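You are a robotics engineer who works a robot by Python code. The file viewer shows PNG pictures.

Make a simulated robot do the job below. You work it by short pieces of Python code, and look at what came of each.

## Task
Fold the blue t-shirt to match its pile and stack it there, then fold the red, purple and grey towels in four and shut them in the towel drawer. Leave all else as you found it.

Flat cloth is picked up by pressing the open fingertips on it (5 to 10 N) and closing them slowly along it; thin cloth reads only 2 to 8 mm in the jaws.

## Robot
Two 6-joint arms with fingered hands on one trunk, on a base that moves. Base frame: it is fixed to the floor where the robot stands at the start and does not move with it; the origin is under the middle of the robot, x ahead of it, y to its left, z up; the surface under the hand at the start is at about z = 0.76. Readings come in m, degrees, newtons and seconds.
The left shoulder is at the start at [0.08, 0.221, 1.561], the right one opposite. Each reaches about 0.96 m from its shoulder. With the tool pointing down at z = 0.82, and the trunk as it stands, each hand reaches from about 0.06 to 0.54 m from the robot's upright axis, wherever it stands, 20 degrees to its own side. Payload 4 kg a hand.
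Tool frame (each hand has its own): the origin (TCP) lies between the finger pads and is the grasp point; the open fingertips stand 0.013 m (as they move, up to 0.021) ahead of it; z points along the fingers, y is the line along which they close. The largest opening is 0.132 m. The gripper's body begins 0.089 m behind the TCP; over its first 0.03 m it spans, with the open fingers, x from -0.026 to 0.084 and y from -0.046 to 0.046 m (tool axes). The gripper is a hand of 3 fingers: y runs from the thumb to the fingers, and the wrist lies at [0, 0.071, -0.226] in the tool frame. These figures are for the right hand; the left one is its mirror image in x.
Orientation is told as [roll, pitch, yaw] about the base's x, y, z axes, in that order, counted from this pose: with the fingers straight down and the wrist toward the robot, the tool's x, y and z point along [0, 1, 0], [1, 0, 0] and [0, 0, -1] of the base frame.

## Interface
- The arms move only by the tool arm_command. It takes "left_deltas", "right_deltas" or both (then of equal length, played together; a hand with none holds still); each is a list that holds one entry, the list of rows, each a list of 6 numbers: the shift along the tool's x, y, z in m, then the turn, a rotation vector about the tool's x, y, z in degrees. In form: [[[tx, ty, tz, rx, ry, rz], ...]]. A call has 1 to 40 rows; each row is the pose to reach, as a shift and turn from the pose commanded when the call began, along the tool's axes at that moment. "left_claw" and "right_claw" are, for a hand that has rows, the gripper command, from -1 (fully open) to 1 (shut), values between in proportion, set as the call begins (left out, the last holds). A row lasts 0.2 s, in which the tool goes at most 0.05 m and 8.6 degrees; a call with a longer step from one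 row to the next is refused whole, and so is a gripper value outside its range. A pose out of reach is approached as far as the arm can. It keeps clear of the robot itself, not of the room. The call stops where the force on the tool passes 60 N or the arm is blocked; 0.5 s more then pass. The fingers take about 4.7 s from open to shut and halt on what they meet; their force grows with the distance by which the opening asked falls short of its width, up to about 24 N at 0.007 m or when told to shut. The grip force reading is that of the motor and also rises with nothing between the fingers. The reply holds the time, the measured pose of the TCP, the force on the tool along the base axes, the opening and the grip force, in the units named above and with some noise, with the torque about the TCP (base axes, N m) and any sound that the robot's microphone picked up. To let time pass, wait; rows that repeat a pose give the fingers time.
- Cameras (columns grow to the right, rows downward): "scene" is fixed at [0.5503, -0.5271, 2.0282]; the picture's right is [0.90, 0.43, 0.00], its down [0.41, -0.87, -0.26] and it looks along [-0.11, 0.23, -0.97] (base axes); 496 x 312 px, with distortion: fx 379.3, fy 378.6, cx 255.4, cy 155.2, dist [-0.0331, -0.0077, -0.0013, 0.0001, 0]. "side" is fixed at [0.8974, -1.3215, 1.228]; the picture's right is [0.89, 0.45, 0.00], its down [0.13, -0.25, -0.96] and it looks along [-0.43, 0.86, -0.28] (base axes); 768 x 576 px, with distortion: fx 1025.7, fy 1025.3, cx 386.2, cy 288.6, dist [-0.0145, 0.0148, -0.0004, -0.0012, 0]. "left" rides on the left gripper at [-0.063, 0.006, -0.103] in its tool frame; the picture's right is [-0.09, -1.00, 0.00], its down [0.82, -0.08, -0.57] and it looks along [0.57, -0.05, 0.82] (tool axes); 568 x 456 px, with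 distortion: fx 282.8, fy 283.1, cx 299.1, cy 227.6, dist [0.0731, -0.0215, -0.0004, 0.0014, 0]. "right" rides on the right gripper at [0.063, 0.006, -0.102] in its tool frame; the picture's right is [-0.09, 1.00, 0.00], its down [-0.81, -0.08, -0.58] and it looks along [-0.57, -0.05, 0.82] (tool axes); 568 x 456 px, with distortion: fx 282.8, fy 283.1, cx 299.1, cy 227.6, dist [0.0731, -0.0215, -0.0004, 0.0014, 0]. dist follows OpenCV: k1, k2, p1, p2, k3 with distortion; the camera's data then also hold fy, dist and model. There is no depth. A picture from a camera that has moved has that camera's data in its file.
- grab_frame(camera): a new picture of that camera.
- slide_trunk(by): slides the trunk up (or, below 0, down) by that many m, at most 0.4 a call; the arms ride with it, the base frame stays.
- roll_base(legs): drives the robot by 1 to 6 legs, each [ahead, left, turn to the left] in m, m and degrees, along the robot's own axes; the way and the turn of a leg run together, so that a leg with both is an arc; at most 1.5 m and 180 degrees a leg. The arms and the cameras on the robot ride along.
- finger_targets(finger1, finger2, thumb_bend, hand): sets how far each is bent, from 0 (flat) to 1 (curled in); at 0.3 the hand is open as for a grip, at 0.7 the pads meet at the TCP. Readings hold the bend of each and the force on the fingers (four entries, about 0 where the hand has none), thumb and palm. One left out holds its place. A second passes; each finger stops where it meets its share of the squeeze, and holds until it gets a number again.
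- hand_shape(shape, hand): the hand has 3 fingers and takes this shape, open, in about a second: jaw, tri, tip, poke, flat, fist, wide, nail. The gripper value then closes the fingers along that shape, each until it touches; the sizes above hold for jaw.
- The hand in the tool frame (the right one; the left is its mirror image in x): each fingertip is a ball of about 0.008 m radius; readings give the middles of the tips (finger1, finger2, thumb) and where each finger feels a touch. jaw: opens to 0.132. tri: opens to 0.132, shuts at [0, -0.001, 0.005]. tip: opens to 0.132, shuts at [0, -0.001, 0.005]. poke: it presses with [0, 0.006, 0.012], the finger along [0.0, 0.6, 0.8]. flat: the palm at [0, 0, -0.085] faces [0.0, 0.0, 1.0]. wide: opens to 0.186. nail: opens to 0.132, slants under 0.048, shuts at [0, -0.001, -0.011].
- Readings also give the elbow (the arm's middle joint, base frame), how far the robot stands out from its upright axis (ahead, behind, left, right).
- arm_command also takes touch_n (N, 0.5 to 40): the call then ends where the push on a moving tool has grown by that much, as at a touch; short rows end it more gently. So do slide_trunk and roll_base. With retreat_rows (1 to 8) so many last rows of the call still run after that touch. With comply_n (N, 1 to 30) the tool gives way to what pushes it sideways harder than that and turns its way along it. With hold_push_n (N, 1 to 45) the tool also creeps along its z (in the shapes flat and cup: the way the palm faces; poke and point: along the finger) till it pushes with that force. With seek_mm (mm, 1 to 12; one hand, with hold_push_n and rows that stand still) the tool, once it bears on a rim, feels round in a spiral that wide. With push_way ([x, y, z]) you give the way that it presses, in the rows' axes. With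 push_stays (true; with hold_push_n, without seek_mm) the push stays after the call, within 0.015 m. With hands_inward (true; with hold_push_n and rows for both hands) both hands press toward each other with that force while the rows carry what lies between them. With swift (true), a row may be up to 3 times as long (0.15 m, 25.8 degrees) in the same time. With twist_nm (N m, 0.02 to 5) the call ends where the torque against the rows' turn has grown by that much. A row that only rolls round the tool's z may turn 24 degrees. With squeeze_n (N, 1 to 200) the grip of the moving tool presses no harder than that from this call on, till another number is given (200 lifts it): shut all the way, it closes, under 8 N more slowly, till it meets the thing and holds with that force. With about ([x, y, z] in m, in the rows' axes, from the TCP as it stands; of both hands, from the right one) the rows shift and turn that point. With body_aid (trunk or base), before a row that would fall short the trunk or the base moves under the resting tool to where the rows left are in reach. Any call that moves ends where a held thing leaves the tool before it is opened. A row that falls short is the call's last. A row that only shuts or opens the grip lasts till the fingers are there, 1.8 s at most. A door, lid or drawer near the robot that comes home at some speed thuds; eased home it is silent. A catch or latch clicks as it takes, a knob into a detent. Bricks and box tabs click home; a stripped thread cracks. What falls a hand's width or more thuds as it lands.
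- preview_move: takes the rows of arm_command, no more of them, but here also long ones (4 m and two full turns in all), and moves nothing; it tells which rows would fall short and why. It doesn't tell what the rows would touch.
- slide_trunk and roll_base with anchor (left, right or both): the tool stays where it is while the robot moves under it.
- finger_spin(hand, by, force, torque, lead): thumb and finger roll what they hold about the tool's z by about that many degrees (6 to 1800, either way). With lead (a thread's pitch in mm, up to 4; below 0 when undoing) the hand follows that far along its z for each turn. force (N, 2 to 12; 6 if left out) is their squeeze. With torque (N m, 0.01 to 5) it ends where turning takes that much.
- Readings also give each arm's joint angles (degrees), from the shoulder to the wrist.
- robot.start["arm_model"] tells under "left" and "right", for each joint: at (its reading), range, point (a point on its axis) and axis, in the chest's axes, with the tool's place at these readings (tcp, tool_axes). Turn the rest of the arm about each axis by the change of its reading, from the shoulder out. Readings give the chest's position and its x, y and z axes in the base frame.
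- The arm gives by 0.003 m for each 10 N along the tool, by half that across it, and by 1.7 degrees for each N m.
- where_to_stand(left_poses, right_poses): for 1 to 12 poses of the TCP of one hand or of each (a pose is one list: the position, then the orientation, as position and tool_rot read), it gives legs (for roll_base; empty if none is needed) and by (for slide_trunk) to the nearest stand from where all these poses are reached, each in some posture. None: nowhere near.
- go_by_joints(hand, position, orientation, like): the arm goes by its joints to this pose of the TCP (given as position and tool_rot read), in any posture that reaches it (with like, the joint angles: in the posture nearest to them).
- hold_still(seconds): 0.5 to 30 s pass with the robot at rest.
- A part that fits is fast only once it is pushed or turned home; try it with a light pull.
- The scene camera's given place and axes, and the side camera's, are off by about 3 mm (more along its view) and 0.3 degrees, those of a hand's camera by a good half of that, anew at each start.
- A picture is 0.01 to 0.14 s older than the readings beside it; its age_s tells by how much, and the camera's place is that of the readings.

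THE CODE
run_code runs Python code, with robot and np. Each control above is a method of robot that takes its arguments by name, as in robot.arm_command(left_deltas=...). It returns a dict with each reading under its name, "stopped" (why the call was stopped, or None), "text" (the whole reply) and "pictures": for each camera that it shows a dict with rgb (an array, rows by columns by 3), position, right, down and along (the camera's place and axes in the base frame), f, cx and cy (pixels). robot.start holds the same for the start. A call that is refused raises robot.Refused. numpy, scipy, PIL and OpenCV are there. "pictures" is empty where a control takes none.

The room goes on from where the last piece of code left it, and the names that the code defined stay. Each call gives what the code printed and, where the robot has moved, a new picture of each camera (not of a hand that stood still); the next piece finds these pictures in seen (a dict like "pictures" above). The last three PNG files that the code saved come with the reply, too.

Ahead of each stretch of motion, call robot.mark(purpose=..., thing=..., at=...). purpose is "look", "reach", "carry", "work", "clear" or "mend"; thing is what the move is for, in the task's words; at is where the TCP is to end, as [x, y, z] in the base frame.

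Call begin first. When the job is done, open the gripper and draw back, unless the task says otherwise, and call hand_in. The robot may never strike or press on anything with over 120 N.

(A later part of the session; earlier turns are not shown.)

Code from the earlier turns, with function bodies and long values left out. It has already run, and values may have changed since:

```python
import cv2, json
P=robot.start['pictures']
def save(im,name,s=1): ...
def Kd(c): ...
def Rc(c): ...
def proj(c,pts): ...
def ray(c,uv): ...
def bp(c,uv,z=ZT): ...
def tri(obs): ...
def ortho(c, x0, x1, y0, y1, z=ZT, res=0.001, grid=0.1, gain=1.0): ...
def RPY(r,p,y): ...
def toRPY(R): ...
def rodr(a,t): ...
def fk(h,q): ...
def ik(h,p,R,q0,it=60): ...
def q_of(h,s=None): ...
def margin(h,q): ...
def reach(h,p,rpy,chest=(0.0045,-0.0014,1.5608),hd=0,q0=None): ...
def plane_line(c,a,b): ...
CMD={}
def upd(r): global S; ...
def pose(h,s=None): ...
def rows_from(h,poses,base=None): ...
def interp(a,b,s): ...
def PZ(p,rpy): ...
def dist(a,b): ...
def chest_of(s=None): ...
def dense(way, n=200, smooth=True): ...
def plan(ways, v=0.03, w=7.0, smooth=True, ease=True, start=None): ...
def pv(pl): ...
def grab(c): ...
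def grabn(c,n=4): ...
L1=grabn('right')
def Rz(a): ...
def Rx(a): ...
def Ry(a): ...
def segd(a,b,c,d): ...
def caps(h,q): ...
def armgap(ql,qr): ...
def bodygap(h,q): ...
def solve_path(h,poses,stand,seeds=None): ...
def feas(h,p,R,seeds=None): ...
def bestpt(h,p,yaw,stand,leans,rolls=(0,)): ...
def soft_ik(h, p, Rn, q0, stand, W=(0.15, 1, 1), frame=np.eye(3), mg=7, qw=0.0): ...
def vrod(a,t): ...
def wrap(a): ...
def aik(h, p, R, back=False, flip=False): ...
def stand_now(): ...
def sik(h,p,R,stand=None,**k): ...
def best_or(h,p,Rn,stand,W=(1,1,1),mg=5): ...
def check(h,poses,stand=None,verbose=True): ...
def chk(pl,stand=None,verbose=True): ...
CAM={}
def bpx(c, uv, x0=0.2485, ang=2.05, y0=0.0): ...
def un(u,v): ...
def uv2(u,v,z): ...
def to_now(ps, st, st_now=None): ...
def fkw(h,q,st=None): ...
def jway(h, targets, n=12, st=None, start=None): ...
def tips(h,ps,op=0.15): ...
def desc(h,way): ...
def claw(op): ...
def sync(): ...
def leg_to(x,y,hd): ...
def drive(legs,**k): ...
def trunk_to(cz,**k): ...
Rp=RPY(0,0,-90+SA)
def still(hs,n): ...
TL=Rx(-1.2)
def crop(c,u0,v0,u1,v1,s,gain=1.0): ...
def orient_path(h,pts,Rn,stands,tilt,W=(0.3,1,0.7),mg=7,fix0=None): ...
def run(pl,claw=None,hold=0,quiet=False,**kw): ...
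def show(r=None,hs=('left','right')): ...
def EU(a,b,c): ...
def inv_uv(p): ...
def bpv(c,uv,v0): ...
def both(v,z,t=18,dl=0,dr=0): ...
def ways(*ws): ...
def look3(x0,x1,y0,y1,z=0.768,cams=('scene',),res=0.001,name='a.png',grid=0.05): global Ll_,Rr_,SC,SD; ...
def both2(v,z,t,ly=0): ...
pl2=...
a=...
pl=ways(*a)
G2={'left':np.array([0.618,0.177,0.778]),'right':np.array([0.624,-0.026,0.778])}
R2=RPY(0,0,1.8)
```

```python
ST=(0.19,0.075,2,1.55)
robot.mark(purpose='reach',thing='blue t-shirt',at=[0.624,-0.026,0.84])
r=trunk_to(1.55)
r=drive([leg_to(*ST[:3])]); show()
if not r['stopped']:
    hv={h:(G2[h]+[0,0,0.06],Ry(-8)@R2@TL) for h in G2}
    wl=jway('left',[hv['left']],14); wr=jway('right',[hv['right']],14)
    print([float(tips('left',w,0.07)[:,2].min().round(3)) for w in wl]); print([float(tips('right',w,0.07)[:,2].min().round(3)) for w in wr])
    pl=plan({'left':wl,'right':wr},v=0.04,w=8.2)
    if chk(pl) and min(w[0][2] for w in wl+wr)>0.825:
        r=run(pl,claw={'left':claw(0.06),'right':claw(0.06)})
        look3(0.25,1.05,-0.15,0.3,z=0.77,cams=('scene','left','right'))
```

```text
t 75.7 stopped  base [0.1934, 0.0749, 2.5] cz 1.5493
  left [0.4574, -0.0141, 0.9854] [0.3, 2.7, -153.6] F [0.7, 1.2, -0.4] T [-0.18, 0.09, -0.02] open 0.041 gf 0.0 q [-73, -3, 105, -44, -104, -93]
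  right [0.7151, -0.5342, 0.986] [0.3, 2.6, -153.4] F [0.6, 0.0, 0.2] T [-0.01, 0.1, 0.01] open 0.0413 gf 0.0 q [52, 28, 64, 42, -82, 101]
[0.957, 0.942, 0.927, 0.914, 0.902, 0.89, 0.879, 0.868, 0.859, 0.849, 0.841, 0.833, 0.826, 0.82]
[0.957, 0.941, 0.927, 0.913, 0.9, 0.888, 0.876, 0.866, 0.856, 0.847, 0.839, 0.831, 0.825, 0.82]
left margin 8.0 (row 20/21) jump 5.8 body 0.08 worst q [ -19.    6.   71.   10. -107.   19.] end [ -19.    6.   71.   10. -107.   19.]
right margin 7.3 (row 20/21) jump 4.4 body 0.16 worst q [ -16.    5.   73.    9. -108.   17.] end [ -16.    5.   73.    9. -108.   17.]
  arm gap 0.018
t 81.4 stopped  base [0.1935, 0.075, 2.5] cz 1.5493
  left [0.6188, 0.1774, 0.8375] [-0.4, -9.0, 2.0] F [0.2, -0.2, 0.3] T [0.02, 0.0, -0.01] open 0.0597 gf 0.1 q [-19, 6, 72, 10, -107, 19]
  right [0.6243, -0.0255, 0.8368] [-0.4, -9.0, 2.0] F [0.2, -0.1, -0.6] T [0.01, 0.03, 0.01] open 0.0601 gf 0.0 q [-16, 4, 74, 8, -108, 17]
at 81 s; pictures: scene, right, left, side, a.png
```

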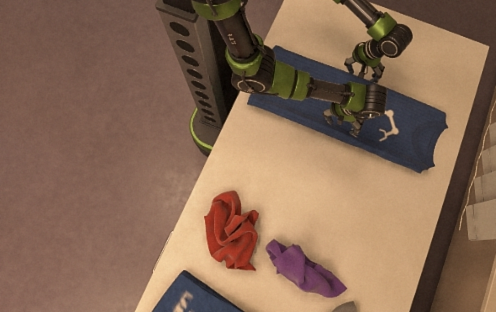

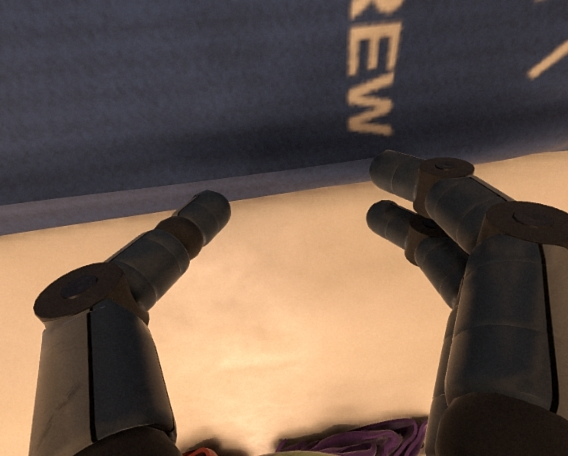

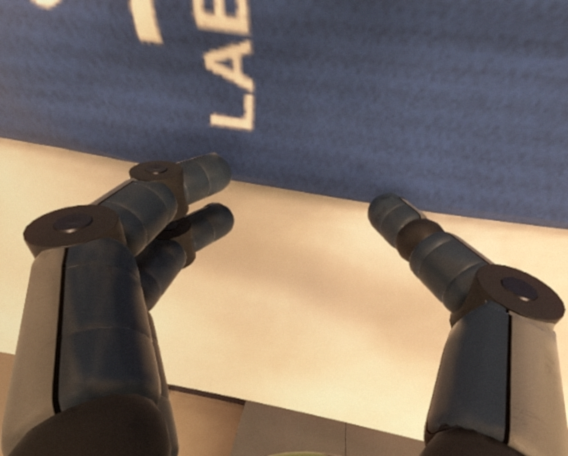

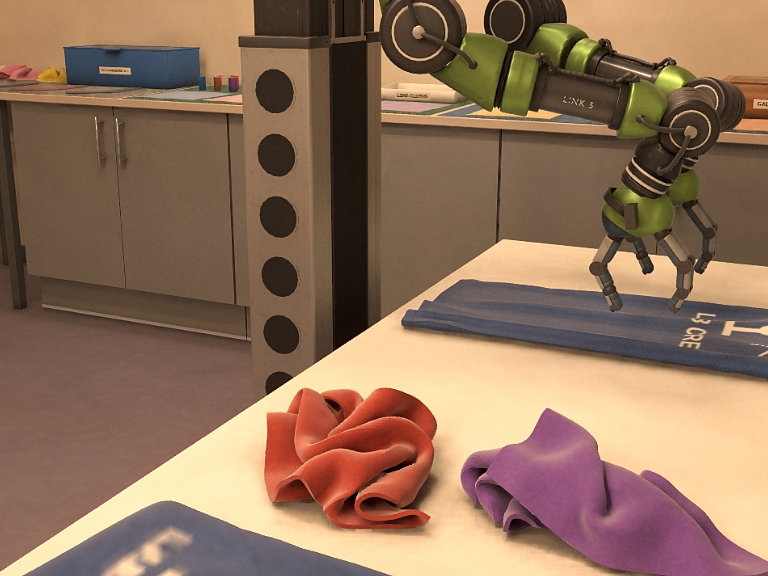

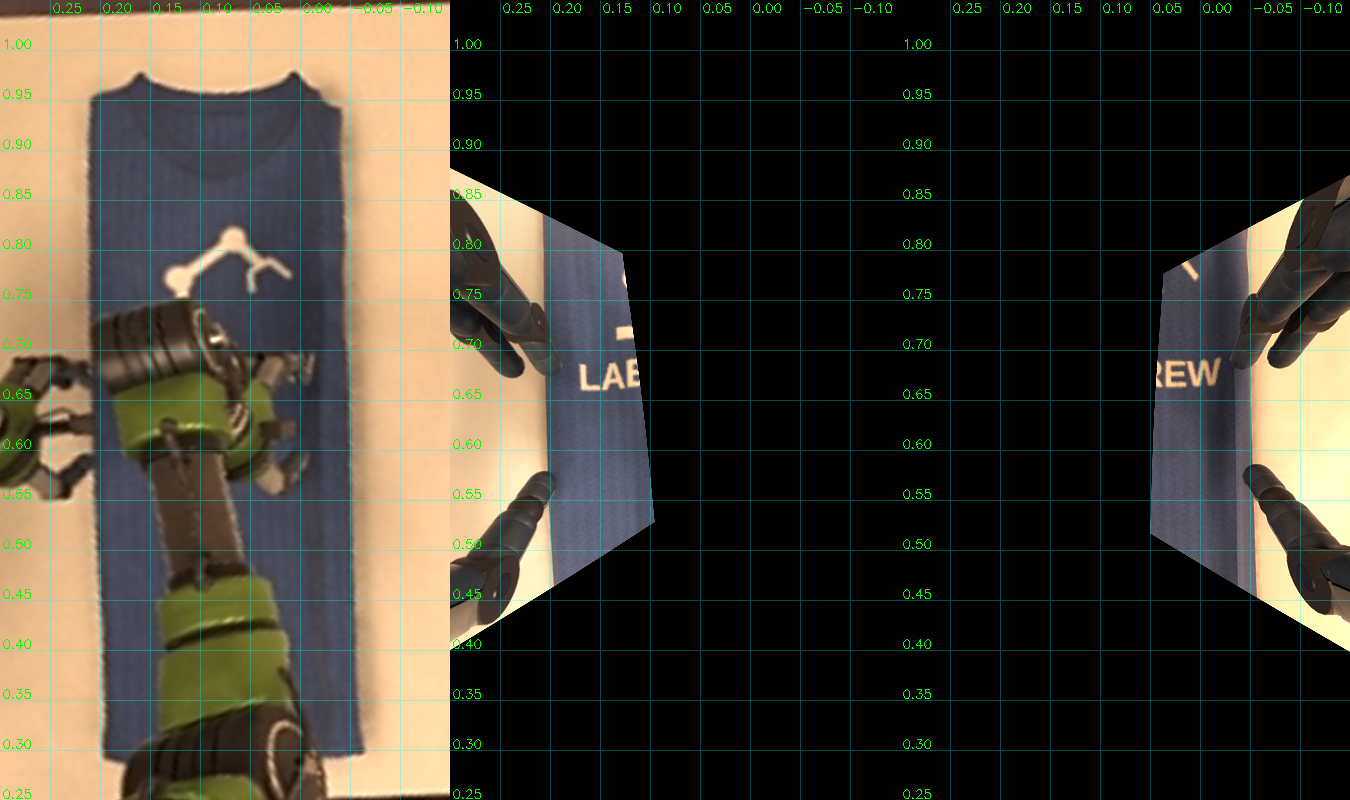

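```python
G2={'left':np.array([0.618,0.176,0.786]),'right':np.array([0.624,-0.025,0.786])}
robot.mark(purpose='reach',thing='blue t-shirt',at=[0.624,-0.025,0.778])
TL=Rx(-1.0)
pl=plan({h:[(G2[h]+[0,0,0.018],R2@TL),(G2[h],R2@TL)] for h in G2},v=0.014)
if chk(pl):
    r=run(pl)
    if not r['stopped']:
        r=run(still(G2,5),hold_push_n=7)
        if min(r[h+'_force'][2] for h in G2)>4:
            r=run(still(G2,13),claw={'left':1,'right':1},hold_push_n=7)
```

```text
left margin 8.4 (row 0/5) jump 9.8 body 0.17 worst q [ -19.    8.   68.   10. -107.   19.] end [ -18.   18.   44.   11. -100.   16.]
right margin 7.4 (row 0/5) jump 9.2 body 0.16 worst q [ -15.    6.   71.    9. -108.   16.] end [ -14.   15.   48.    9. -101.   13.]
  arm gap 0.014
t 82.9 stopped  base [0.1934, 0.075, 2.5] cz 1.5494
  left [0.6185, 0.1764, 0.7863] [-0.1, -1.1, 1.9] F [0.3, 0.3, 0.2] T [-0.05, 0.01, -0.01] open 0.0597 gf 0.0 q [-18, 17, 46, 11, -100, 16]
  right [0.6237, -0.0247, 0.7856] [-0.3, -0.9, 2.0] F [0.0, -0.6, 1.5] T [0.07, 0.02, 0.0] open 0.0601 gf 0.0 q [-15, 15, 49, 9, -102, 14]
t 84.7 stopped  base [0.1935, 0.075, 2.5] cz 1.5494
  left [0.6191, 0.1764, 0.7775] [-0.1, -1.1, 1.9] F [0.7, -0.2, 3.3] T [-0.09, 0.13, 0.01] open 0.0597 gf 0.0 q [-18, 19, 42, 11, -98, 15]
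  right [0.6244, -0.025, 0.7795] [-0.3, -1.0, 2.0] F [0.1, 0.2, 2.2] T [0.02, 0.07, -0.01] open 0.0601 gf 0.1 q [-14, 16, 46, 9, -100, 14]
at 85 s; pictures: scene, right, left, side
```

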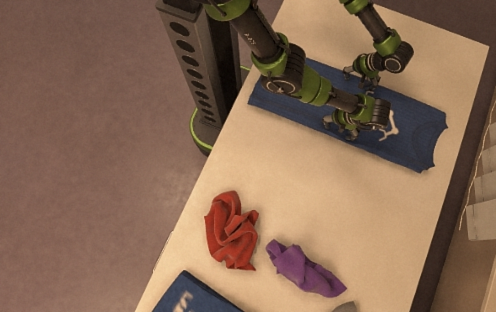

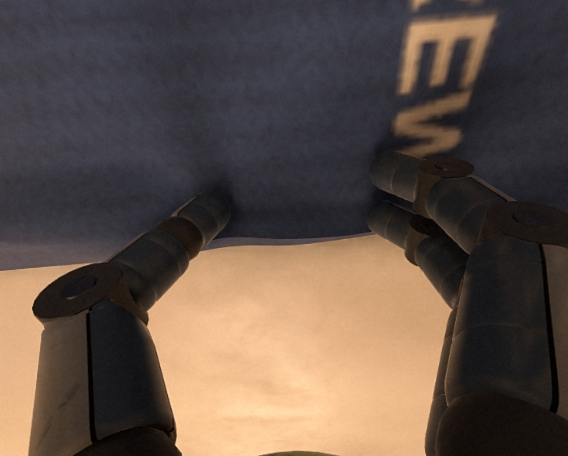

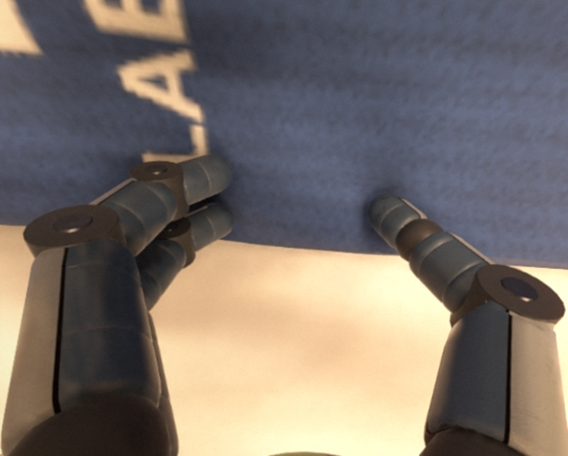

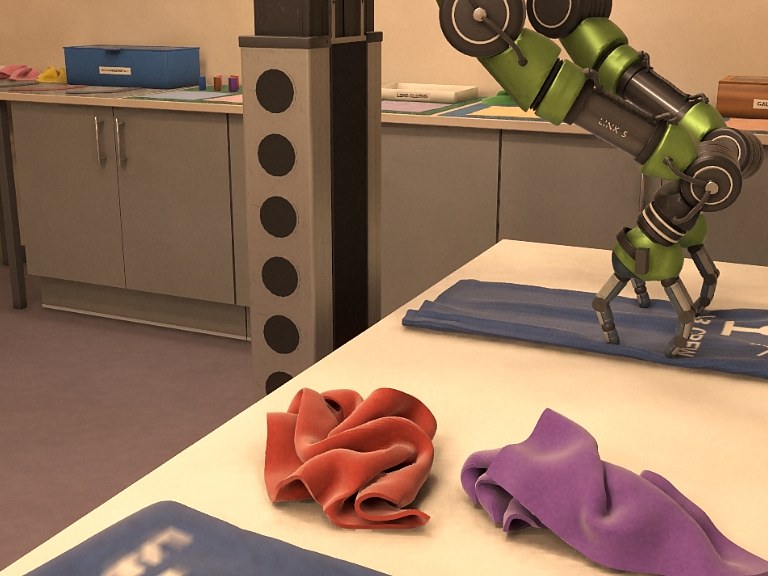

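```python
TL=Rx(-0.4)
r=run({h:[(CMD[h][0]-[0,0,0.001],R2@TL)]*4 for h in G2},hold_push_n=7)
if min(r[h+'_force'][2] for h in G2)>4:
    r=run(still(G2,13),claw={'left':1,'right':1},hold_push_n=7)
```

```text
t 86.2 stopped  base [0.1935, 0.075, 2.5] cz 1.5494
  left [0.6196, 0.1761, 0.7774] [0.1, -0.4, 1.9] F [0.1, 0.0, 5.5] T [-0.05, 0.02, 0.02] open 0.0597 gf 0.2 q [-18, 20, 40, 11, -98, 15]
  right [0.6245, -0.0247, 0.7778] [0.0, -0.2, 1.5] F [-0.2, -0.1, 7.4] T [0.03, -0.03, 0.04] open 0.0593 gf 0.0 q [-14, 17, 44, 10, -100, 13]
t 92.0 stopped  base [0.1935, 0.075, 2.5] cz 1.5494
  left [0.6204, 0.1761, 0.7769] [0.1, -0.5, 1.9] F [0.8, 0.6, 6.9] T [-0.08, -0.01, -0.01] open 0.0055 gf 24.4 q [-18, 20, 40, 11, -98, 15]
  right [0.6252, -0.0244, 0.7783] [0.1, -0.4, 1.5] F [1.1, 0.4, 7.0] T [0.09, -0.05, -0.03] open 0.0031 gf 24.0 q [-14, 17, 45, 10, -100, 13]
at 92 s; pictures: scene, right, left, side
```

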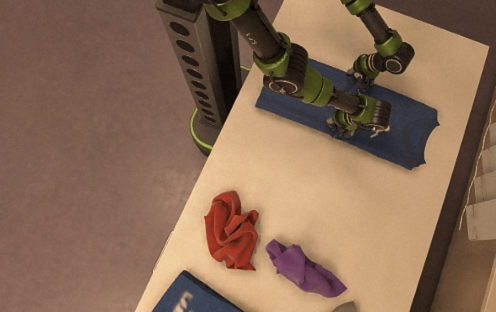

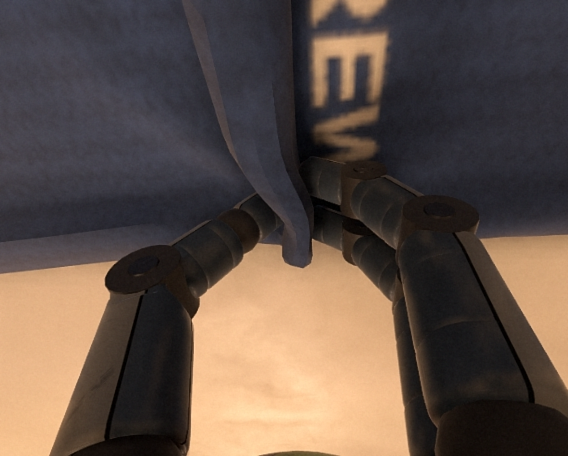

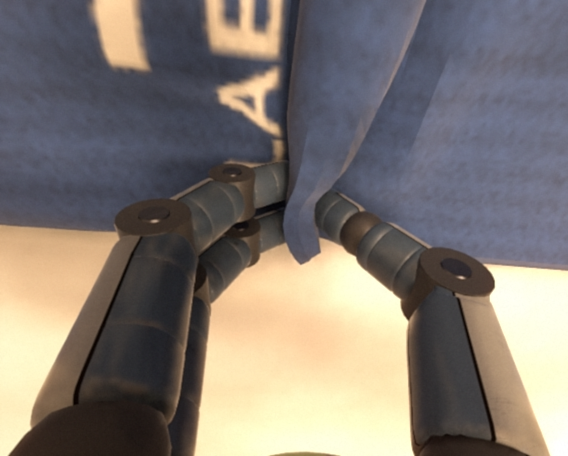

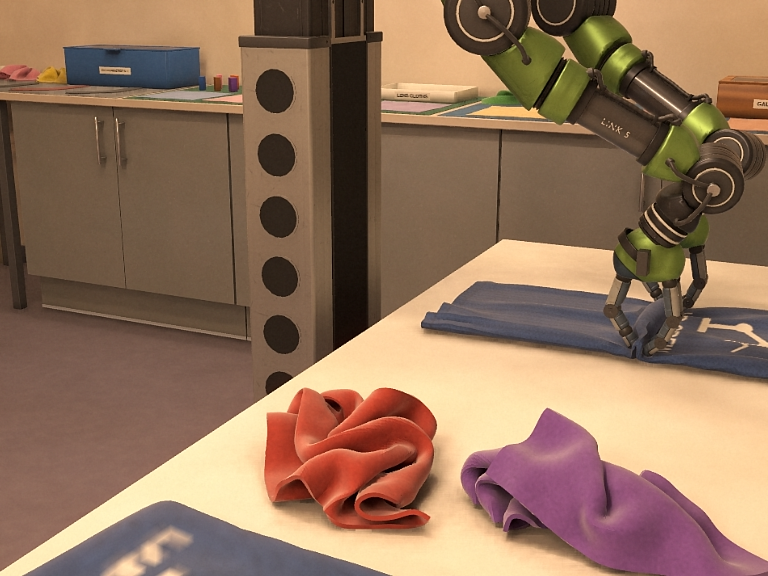

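```python
def pair(c,z,lean,yaw,half=0.101):
    A=Rz(yaw); return {h:(np.array([c[0],c[1],z])+A@[0,s*half,0],A@Ry(-lean)@RPY(0,0,0)) for h,s in (('left',1),('right',-1))}
robot.mark(purpose='work',thing='blue t-shirt',at=[0.69,-0.025,1.195])
c0=(0.622,0.076)
pl=plan(ways(pair(c0,0.80,1,1.5),pair(c0,0.86,12,1.5),pair(c0,0.95,27,1.5),pair((0.63,0.076),1.05,43,1.5),pair((0.655,0.076),1.13,55,1.5),pair((0.69,0.076),1.195,64,1.5)),v=0.02)
if chk(pl): r=run(pl,hold=1)
```

```text
left margin 5.0 (row 8/23) jump 11.4 body 0.12 worst q [ -23.   -6.  103.    6. -110.   23.] end [ -29.   -7.  136.  -11. -107.   22.]
right margin 4.9 (row 8/23) jump 10.7 body 0.11 worst q [ -18.   -8.  105.    5. -110.   21.] end [ -23.  -10.  138.  -10. -106.   19.]
  arm gap 0.015
t 97.2 stopped  base [0.1935, 0.075, 2.5] cz 1.5493
  left [0.6877, 0.1779, 1.1952] [0.2, -63.9, 1.2] F [0.0, -1.4, -1.3] T [0.04, -0.08, 0.08] open 0.0055 gf 23.4 q [-28, -7, 136, -11, -107, 22]
  right [0.6921, -0.0258, 1.1949] [0.2, -64.0, 1.7] F [1.2, 3.4, -2.8] T [-0.28, -0.13, -0.48] open 0.0031 gf 24.5 q [-23, -10, 139, -10, -106, 19]
at 97 s; pictures: scene, right, left, side
```

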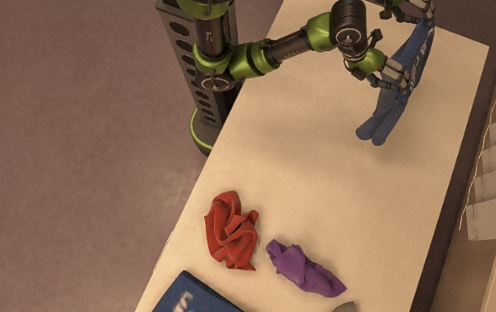

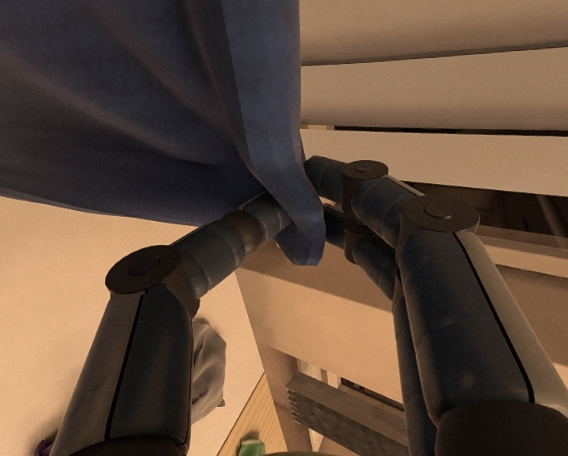

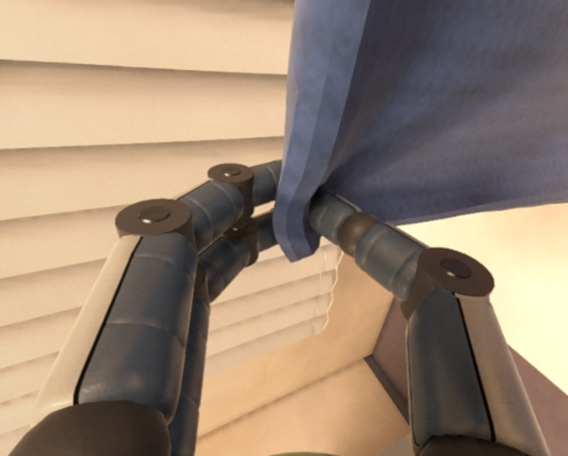

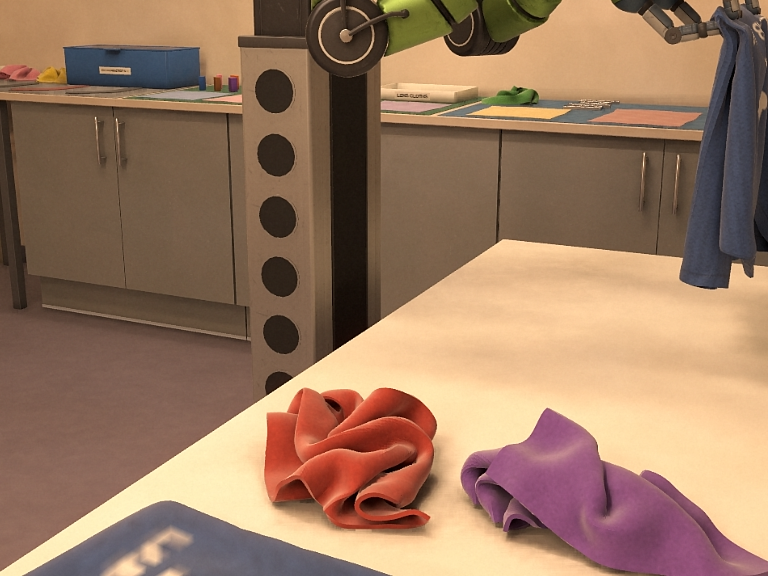

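```python
SD=grabn('side',3); SC=grabn('scene',6)
save(np.hstack([crop(SD,640,0,768,320,3,1.5),crop(SC,330,0,460,160,6,1.5)]),'a.png')
print(tri([(SD,(683,283)),(SC,(357,137))]),tri([(SD,(725,287)),(SC,(378,144))]))
for y in (-0.06,0.08,0.2):
    for uv in ((683,283),(725,287),(750,277)):
        v=ray(SD,uv)[0]; print(y,uv,SD['position']+v*(y-SD['position'][1])/v[1])
for z in (0.79,0.80):
    print(z,[bp(L1,((u+.5)/2-.5,(v+.5)/2-.5),z).round(3).tolist() for u,v in ((258,358),(652,270),(668,327),(662,456),(646,517),(358,672))])
print(tri([(L1,(121,162)),(P['scene'],(553/3,811/3))]))
```

```text
(array([ 0.6826, -0.0573,  0.8778]), [0.003874792202732995, 0.0038747922027329417]) (array([ 0.7419, -0.0548,  0.8814]), [0.013125937790503322, 0.013125937790503446])
-0.06 (683, 283) [ 0.6793 -0.06    0.8775]
-0.06 (725, 287) [ 0.7298 -0.06    0.8789]
-0.06 (750, 277) [ 0.7576 -0.06    0.895 ]
0.08 (683, 283) [0.6551 0.08   0.8386]
0.08 (725, 287) [0.7112 0.08   0.8401]
0.08 (750, 277) [0.7421 0.08   0.8581]
0.2 (683, 283) [0.6343 0.2    0.8052]
0.2 (725, 287) [0.6953 0.2    0.8069]
0.2 (750, 277) [0.7288 0.2    0.8264]
0.79 [[0.353, -0.68, 0.79], [0.665, -0.713, 0.79], [0.683, -0.771, 0.79], [0.67, -0.915, 0.79], [0.641, -0.985, 0.79], [0.321, -0.945, 0.79]]
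0.8 [[0.352, -0.677, 0.8], [0.655, -0.708, 0.8], [0.673, -0.765, 0.8], [0.66, -0.905, 0.8], [0.632, -0.973, 0.8], [0.321, -0.934, 0.8]]
(array([ 0.3594, -0.6687,  0.7523]), [0.003484215946976578, 0.0034842159469766557])
at 99 s; pictures: a.png
```

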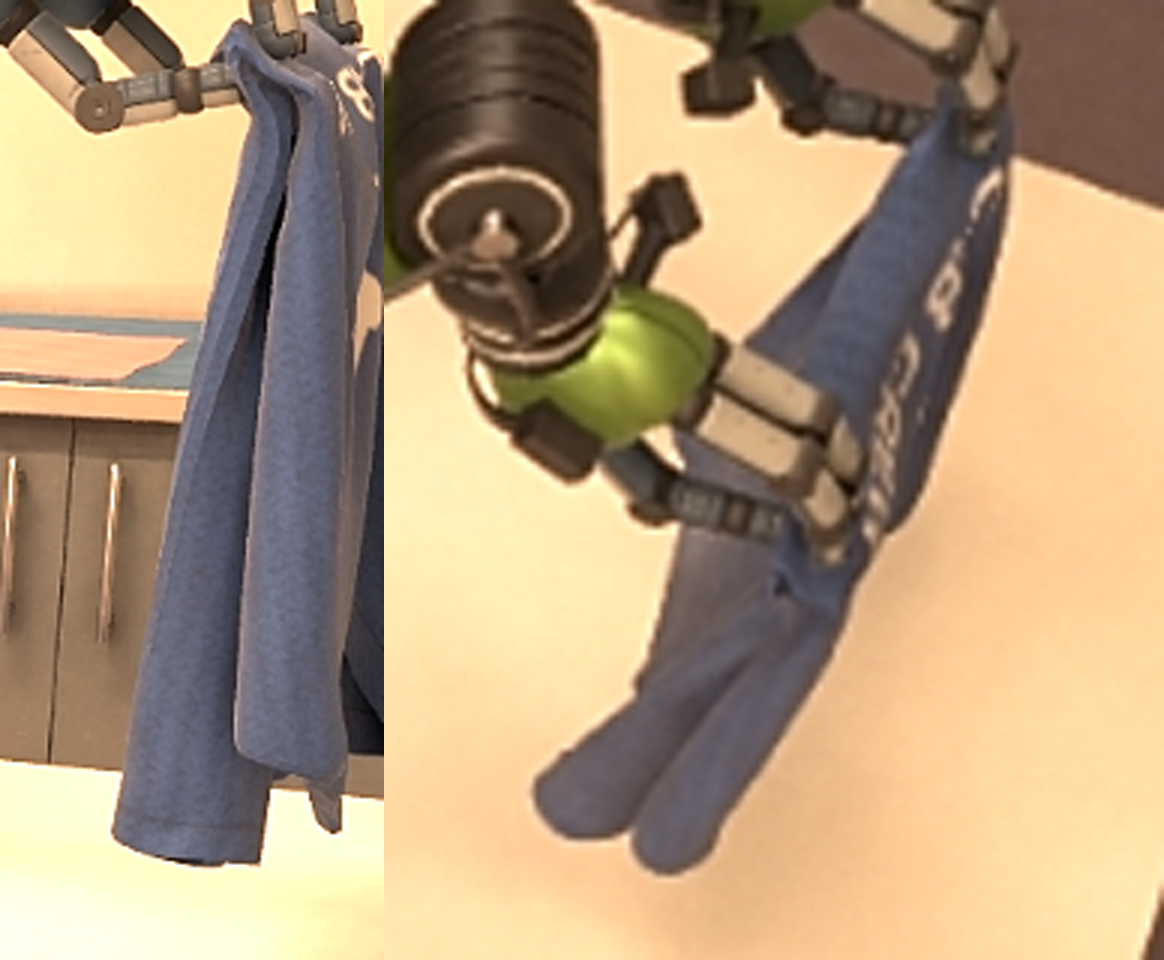

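```python
PY=-6.8; PO=np.array([0.335,-0.811,0])
def ps_(s,t=0): return (PO+Rz(PY)@[s,t,0])[:2]
ST=(-0.02,-0.735,PY,1.549)
keys=[(0.355,1.15,60),(0.313,1.107,57),(0.2,0.994,47),(0.1,0.894,40),(0.018,0.813,35)]
for s,z,l in keys: print([sik(h,*pair(ps_(s),z,l,PY)[h],ST)[1].round(0) for h in ('left','right')])
robot.mark(purpose='carry',thing='blue t-shirt',at=[*map(float,ps_(0.018,-0.1)),0.813])
r=drive([leg_to(*ST[:3])]); show()
if not r['stopped']:
    pl=plan(ways(pair(ps_(0.27),1.19,62,PY,0.1005),pair(ps_(0.355),1.155,60,PY,0.1005)),v=0.022)
    if chk(pl): r=run(pl,hold=2)
```

```text
[array([20.]), array([19.])]
[array([20.]), array([19.])]
[array([21.]), array([21.])]
[array([29.]), array([29.])]
[array([38.]), array([38.])]
t 103.5 stopped  base [-0.0181, -0.7395, -6.5] cz 1.5493
  left [0.4856, -0.7113, 1.1953] [0.3, -63.9, -7.9] F [0.5, -1.8, -1.6] T [0.05, -0.07, 0.14] open 0.0055 gf 24.1 q [-28, -7, 136, -11, -107, 22]
  right [0.4584, -0.913, 1.1944] [0.4, -64.1, -7.5] F [1.9, 2.8, -2.4] T [-0.28, -0.02, -0.41] open 0.0031 gf 24.2 q [-23, -10, 139, -10, -106, 19]
left margin 7.7 (row 1/12) jump 4.7 body 0.13 worst q [ -26.   -2.  131.  -10. -107.   20.] end [-18.  22.  93.  -6. -96.  16.]
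right margin 8.8 (row 2/12) jump 4.7 body 0.12 worst q [ -18.   -2.  131.   -7. -106.   15.] end [-10.  20.  97.  -4. -97.  10.]
  arm gap 0.013
t 107.4 stopped  base [-0.018, -0.739, -6.5] cz 1.5493
  left [0.6999, -0.751, 1.1542] [-0.5, -59.8, -6.2] F [0.2, -1.9, -0.7] T [0.11, 0.02, 0.2] open 0.0055 gf 24.0 q [-18, 21, 95, -6, -97, 16]
  right [0.6758, -0.9507, 1.1548] [-0.1, -60.1, -6.8] F [1.4, 2.4, -2.1] T [-0.27, -0.03, -0.35] open 0.0031 gf 24.4 q [-11, 19, 99, -4, -98, 10]
at 107 s; pictures: scene, right, left, side
```

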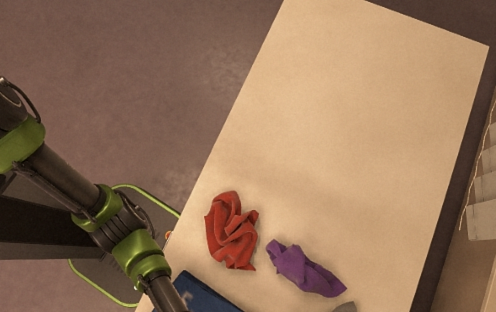

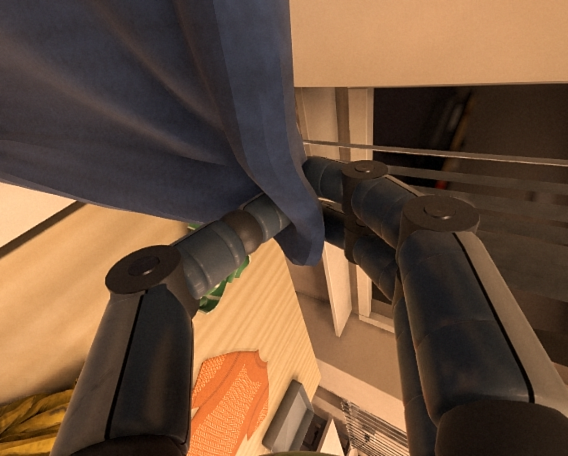

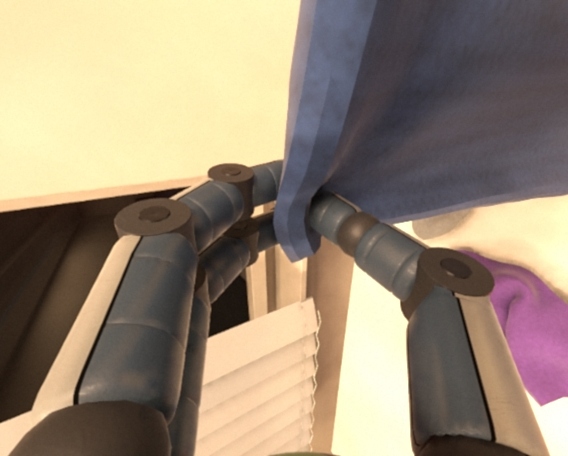

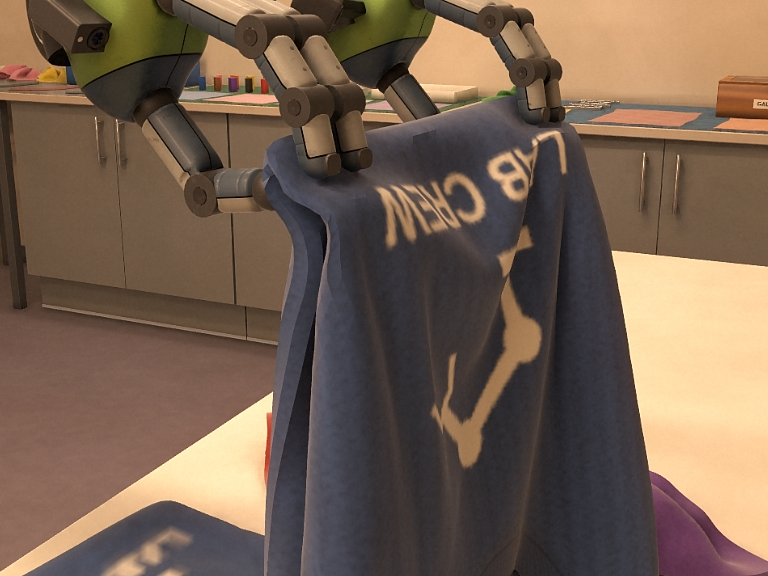

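```python
keys=[(0.313,1.108,57),(0.2,0.995,48),(0.1,0.896,42),(0.016,0.816,37)]
pl=plan(ways(*[pair(ps_(s),z,l,PY,0.1005) for s,z,l in keys]),v=0.016)
if chk(pl):
    r=run(pl,hold=1); look3(0.25,0.8,-1.05,-0.6,z=0.81,cams=('scene','side'))
```

```text
left margin 18.3 (row 0/32) jump 1.7 body 0.12 worst q [-18.  21.  94.  -6. -97.  16.] end [-36. -13.  86.   2. -75.  35.]
right margin 17.5 (row 0/32) jump 1.7 body 0.11 worst q [-10.  18.  98.  -3. -97.   9.] end [-21. -18.  90.   1. -74.  21.]
  arm gap 0.014
t 115.3 stopped  base [-0.0179, -0.739, -6.5] cz 1.5495
  left [0.3627, -0.7118, 0.8176] [0.1, -37.2, -6.7] F [1.8, -1.2, 4.4] T [0.15, -0.03, 0.09] open 0.0055 gf 23.9 q [-36, -14, 87, 2, -75, 35]
  right [0.3387, -0.911, 0.8182] [-0.1, -37.4, -6.8] F [3.5, 0.9, 4.0] T [-0.19, -0.01, -0.15] open 0.0031 gf 23.7 q [-22, -18, 91, 1, -74, 22]
at 116 s; pictures: scene, right, left, side, a.png
```

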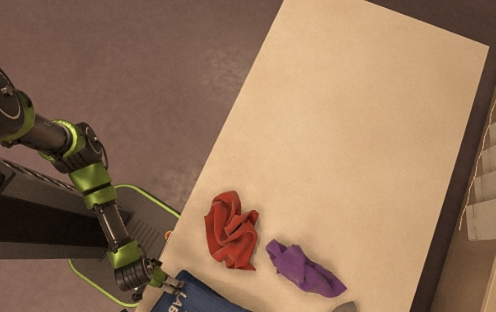

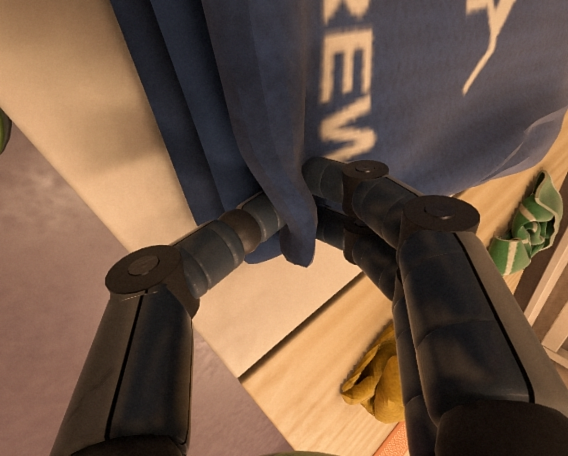

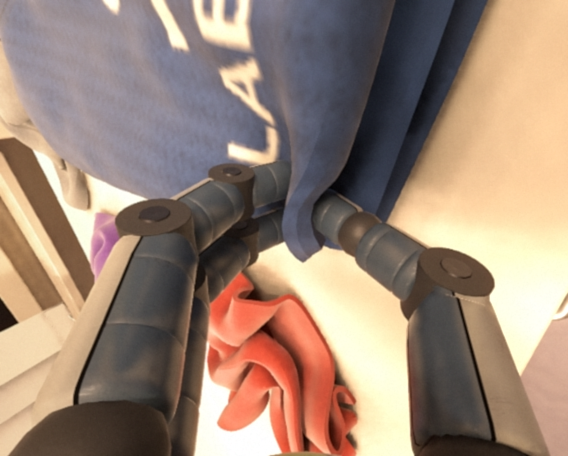

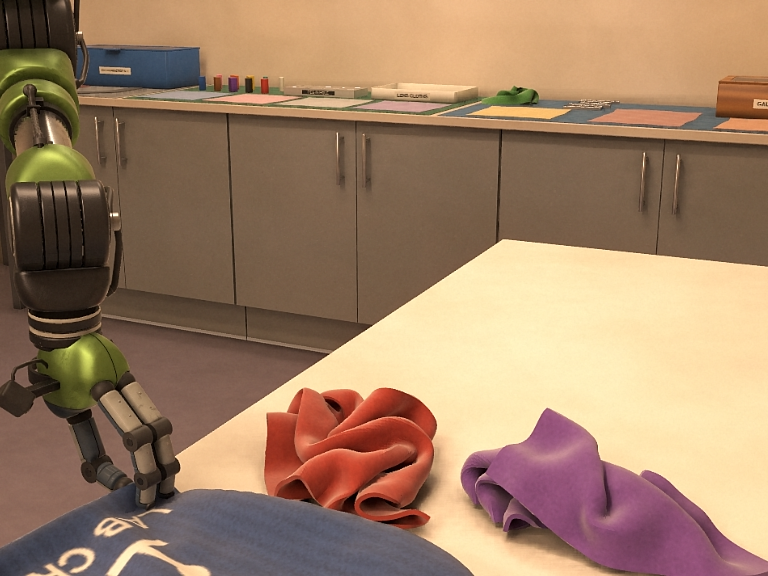

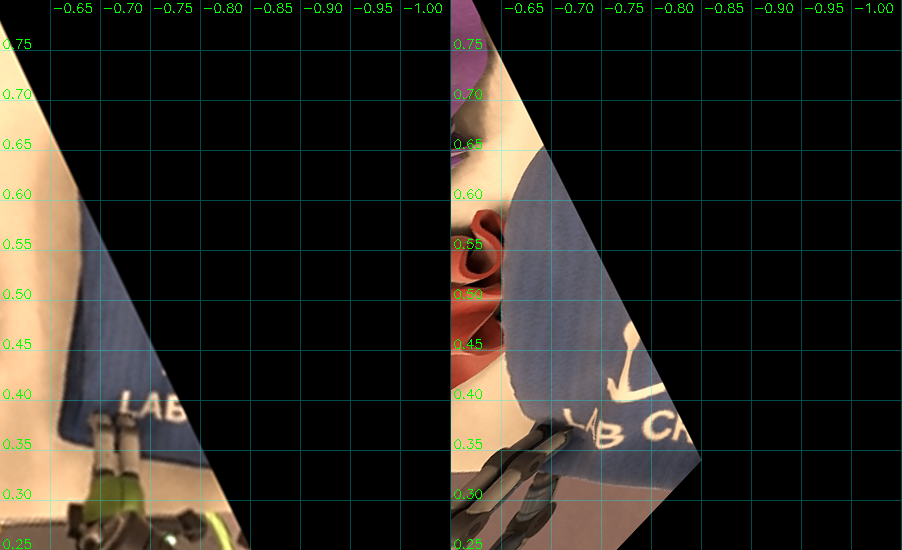

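```python
Ll_=grabn('left',3); Rr_=grabn('right',3)
def overlay(im,x1,y1,res,pts,col=(255,255,0)):
    q=np.array([[(y1-p[1])/res,(x1-p[0])/res] for p in pts]).round().astype(np.int32); cv2.polylines(im,[q],True,col,1); return im
PILE=[(0.353,-0.68),(0.665,-0.713),(0.683,-0.771),(0.67,-0.915),(0.641,-0.985),(0.321,-0.945)]
ims=[overlay(ortho(c,0.25,0.8,-1.05,-0.6,z=0.812,res=0.001,grid=0.05,gain=g_),0.8,-0.6,0.001,PILE) for c,g_ in ((Ll_,1),(Rr_,1.3),(SD,1.2))]
save(np.hstack(ims),'a.png')
```

```text
at 120 s; pictures: a.png
```

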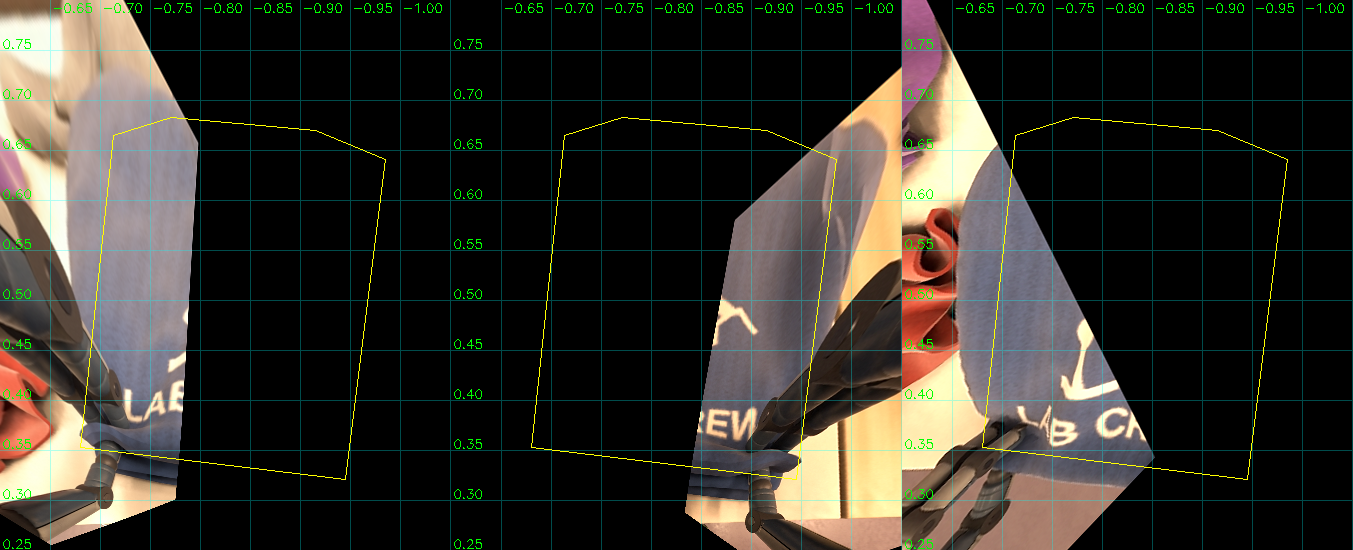

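```python
robot.mark(purpose='clear',thing='blue t-shirt',at=[*map(float,ps_(0.0,-0.1)),1.0])
a=[pair(ps_(s),z,37,PY,0.1005) for s,z in ((0.015,0.819),(0.012,0.821),(0.008,0.824),(0.003,0.826),(-0.003,0.828),(-0.01,0.830),(-0.018,0.834),(-0.026,0.845))]
pl=ways(*a)
e=pair(ps_(0.0),1.04,45,PY,0.1005)
# turn the cameras toward the pile on the way up
e['left']=(np.r_[ps_(0.02,0.22),1.05],Rz(PY)@Ry(-42)@RPY(0,0,0)); e['right']=(np.r_[ps_(0.05,0.0),1.06],Rz(PY)@Ry(-42)@RPY(0,0,0))
m=pair(ps_(-0.03),0.92,38,PY,0.1005)
pl2=plan(ways(m,e),v=0.03,start={h:pl[h][-1] for h in pl}); pl={h:pl[h]+pl2[h] for h in pl}
for h in e: R=e[h][1]; print(h,'cam',e[h][0]+R@CAM[h][0],'along',R@CAM[h][1][:,2])
print(chk(pl))
```

```text
left cam [ 0.3101 -0.6491  1.1301] along [ 0.5723  0.5071 -0.6444]
right cam [ 0.3286 -0.746   1.1396] along [ 0.4367 -0.6296 -0.6425]
left margin 8.9 (row 18/19) jump 5.6 body 0.09 worst q [ -10.  -26.  134.   -0. -106.   10.] end [ -10.  -26.  134.   -0. -106.   10.]
right margin 3.3 (row 18/19) jump 5.6 body 0.11 worst q [ -38.  -11.  124.   -1. -112.   38.] end [ -38.  -11.  124.   -1. -112.   38.]
  arm gap 0.022
True
at 120 s; pictures: none, as the robot has not moved
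```

```python
robot.mark(purpose='clear',thing='blue t-shirt',at=[0.42,-0.70,1.06])
pl=ways(*a)
e={'left':(np.array([0.42,-0.46,1.05]),Rz(0)@Ry(-45)@RPY(0,0,0)),'right':(np.array([0.42,-0.70,1.06]),Rz(0)@Ry(-45)@RPY(0,0,0))}
m=pair(ps_(-0.02,0.02),0.92,38,PY,0.102)
pl2=plan(ways(m,e),v=0.03,start={h:pl[h][-1] for h in pl}); pl={h:pl[h]+pl2[h] for h in pl}
if chk(pl):
    r=run(pl,claw={'left':claw(0.04),'right':claw(0.04)},hold=1)
    Rr_=grabn('right',3); save(Rr_['rgb'],'b.png',2)
    save(overlay(ortho(Rr_,0.25,0.8,-1.1,-0.6,z=0.815,res=0.0007,grid=0.05,gain=1.3),0.8,-0.6,0.0007,PILE),'a.png')
```

```text
left margin 11.2 (row 21/22) jump 6.9 body 0.04 worst q [  22.  -21.  130.    1. -104.  -15.] end [  22.  -21.  130.    1. -104.  -15.]
right margin 6.8 (row 21/22) jump 5.0 body 0.11 worst q [ -50.    2.  110.   -3. -108.   42.] end [ -50.    2.  110.   -3. -108.   42.]
  arm gap 0.022
t 125.5 stopped  base [-0.018, -0.739, -6.5] cz 1.5493
  left [0.4203, -0.4578, 1.0485] [-0.2, -45.0, 0.1] F [0.4, -1.2, 0.2] T [0.14, 0.02, 0.1] open 0.0398 gf 0.0 q [24, -22, 130, 2, -104, -16]
  right [0.4206, -0.698, 1.0598] [-0.1, -44.9, 0.2] F [1.0, 1.4, -1.6] T [-0.19, -0.02, -0.17] open 0.0402 gf 0.1 q [-51, 2, 110, -4, -109, 43]
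at 125 s; pictures: scene, right, left, side, b.png, a.png
```

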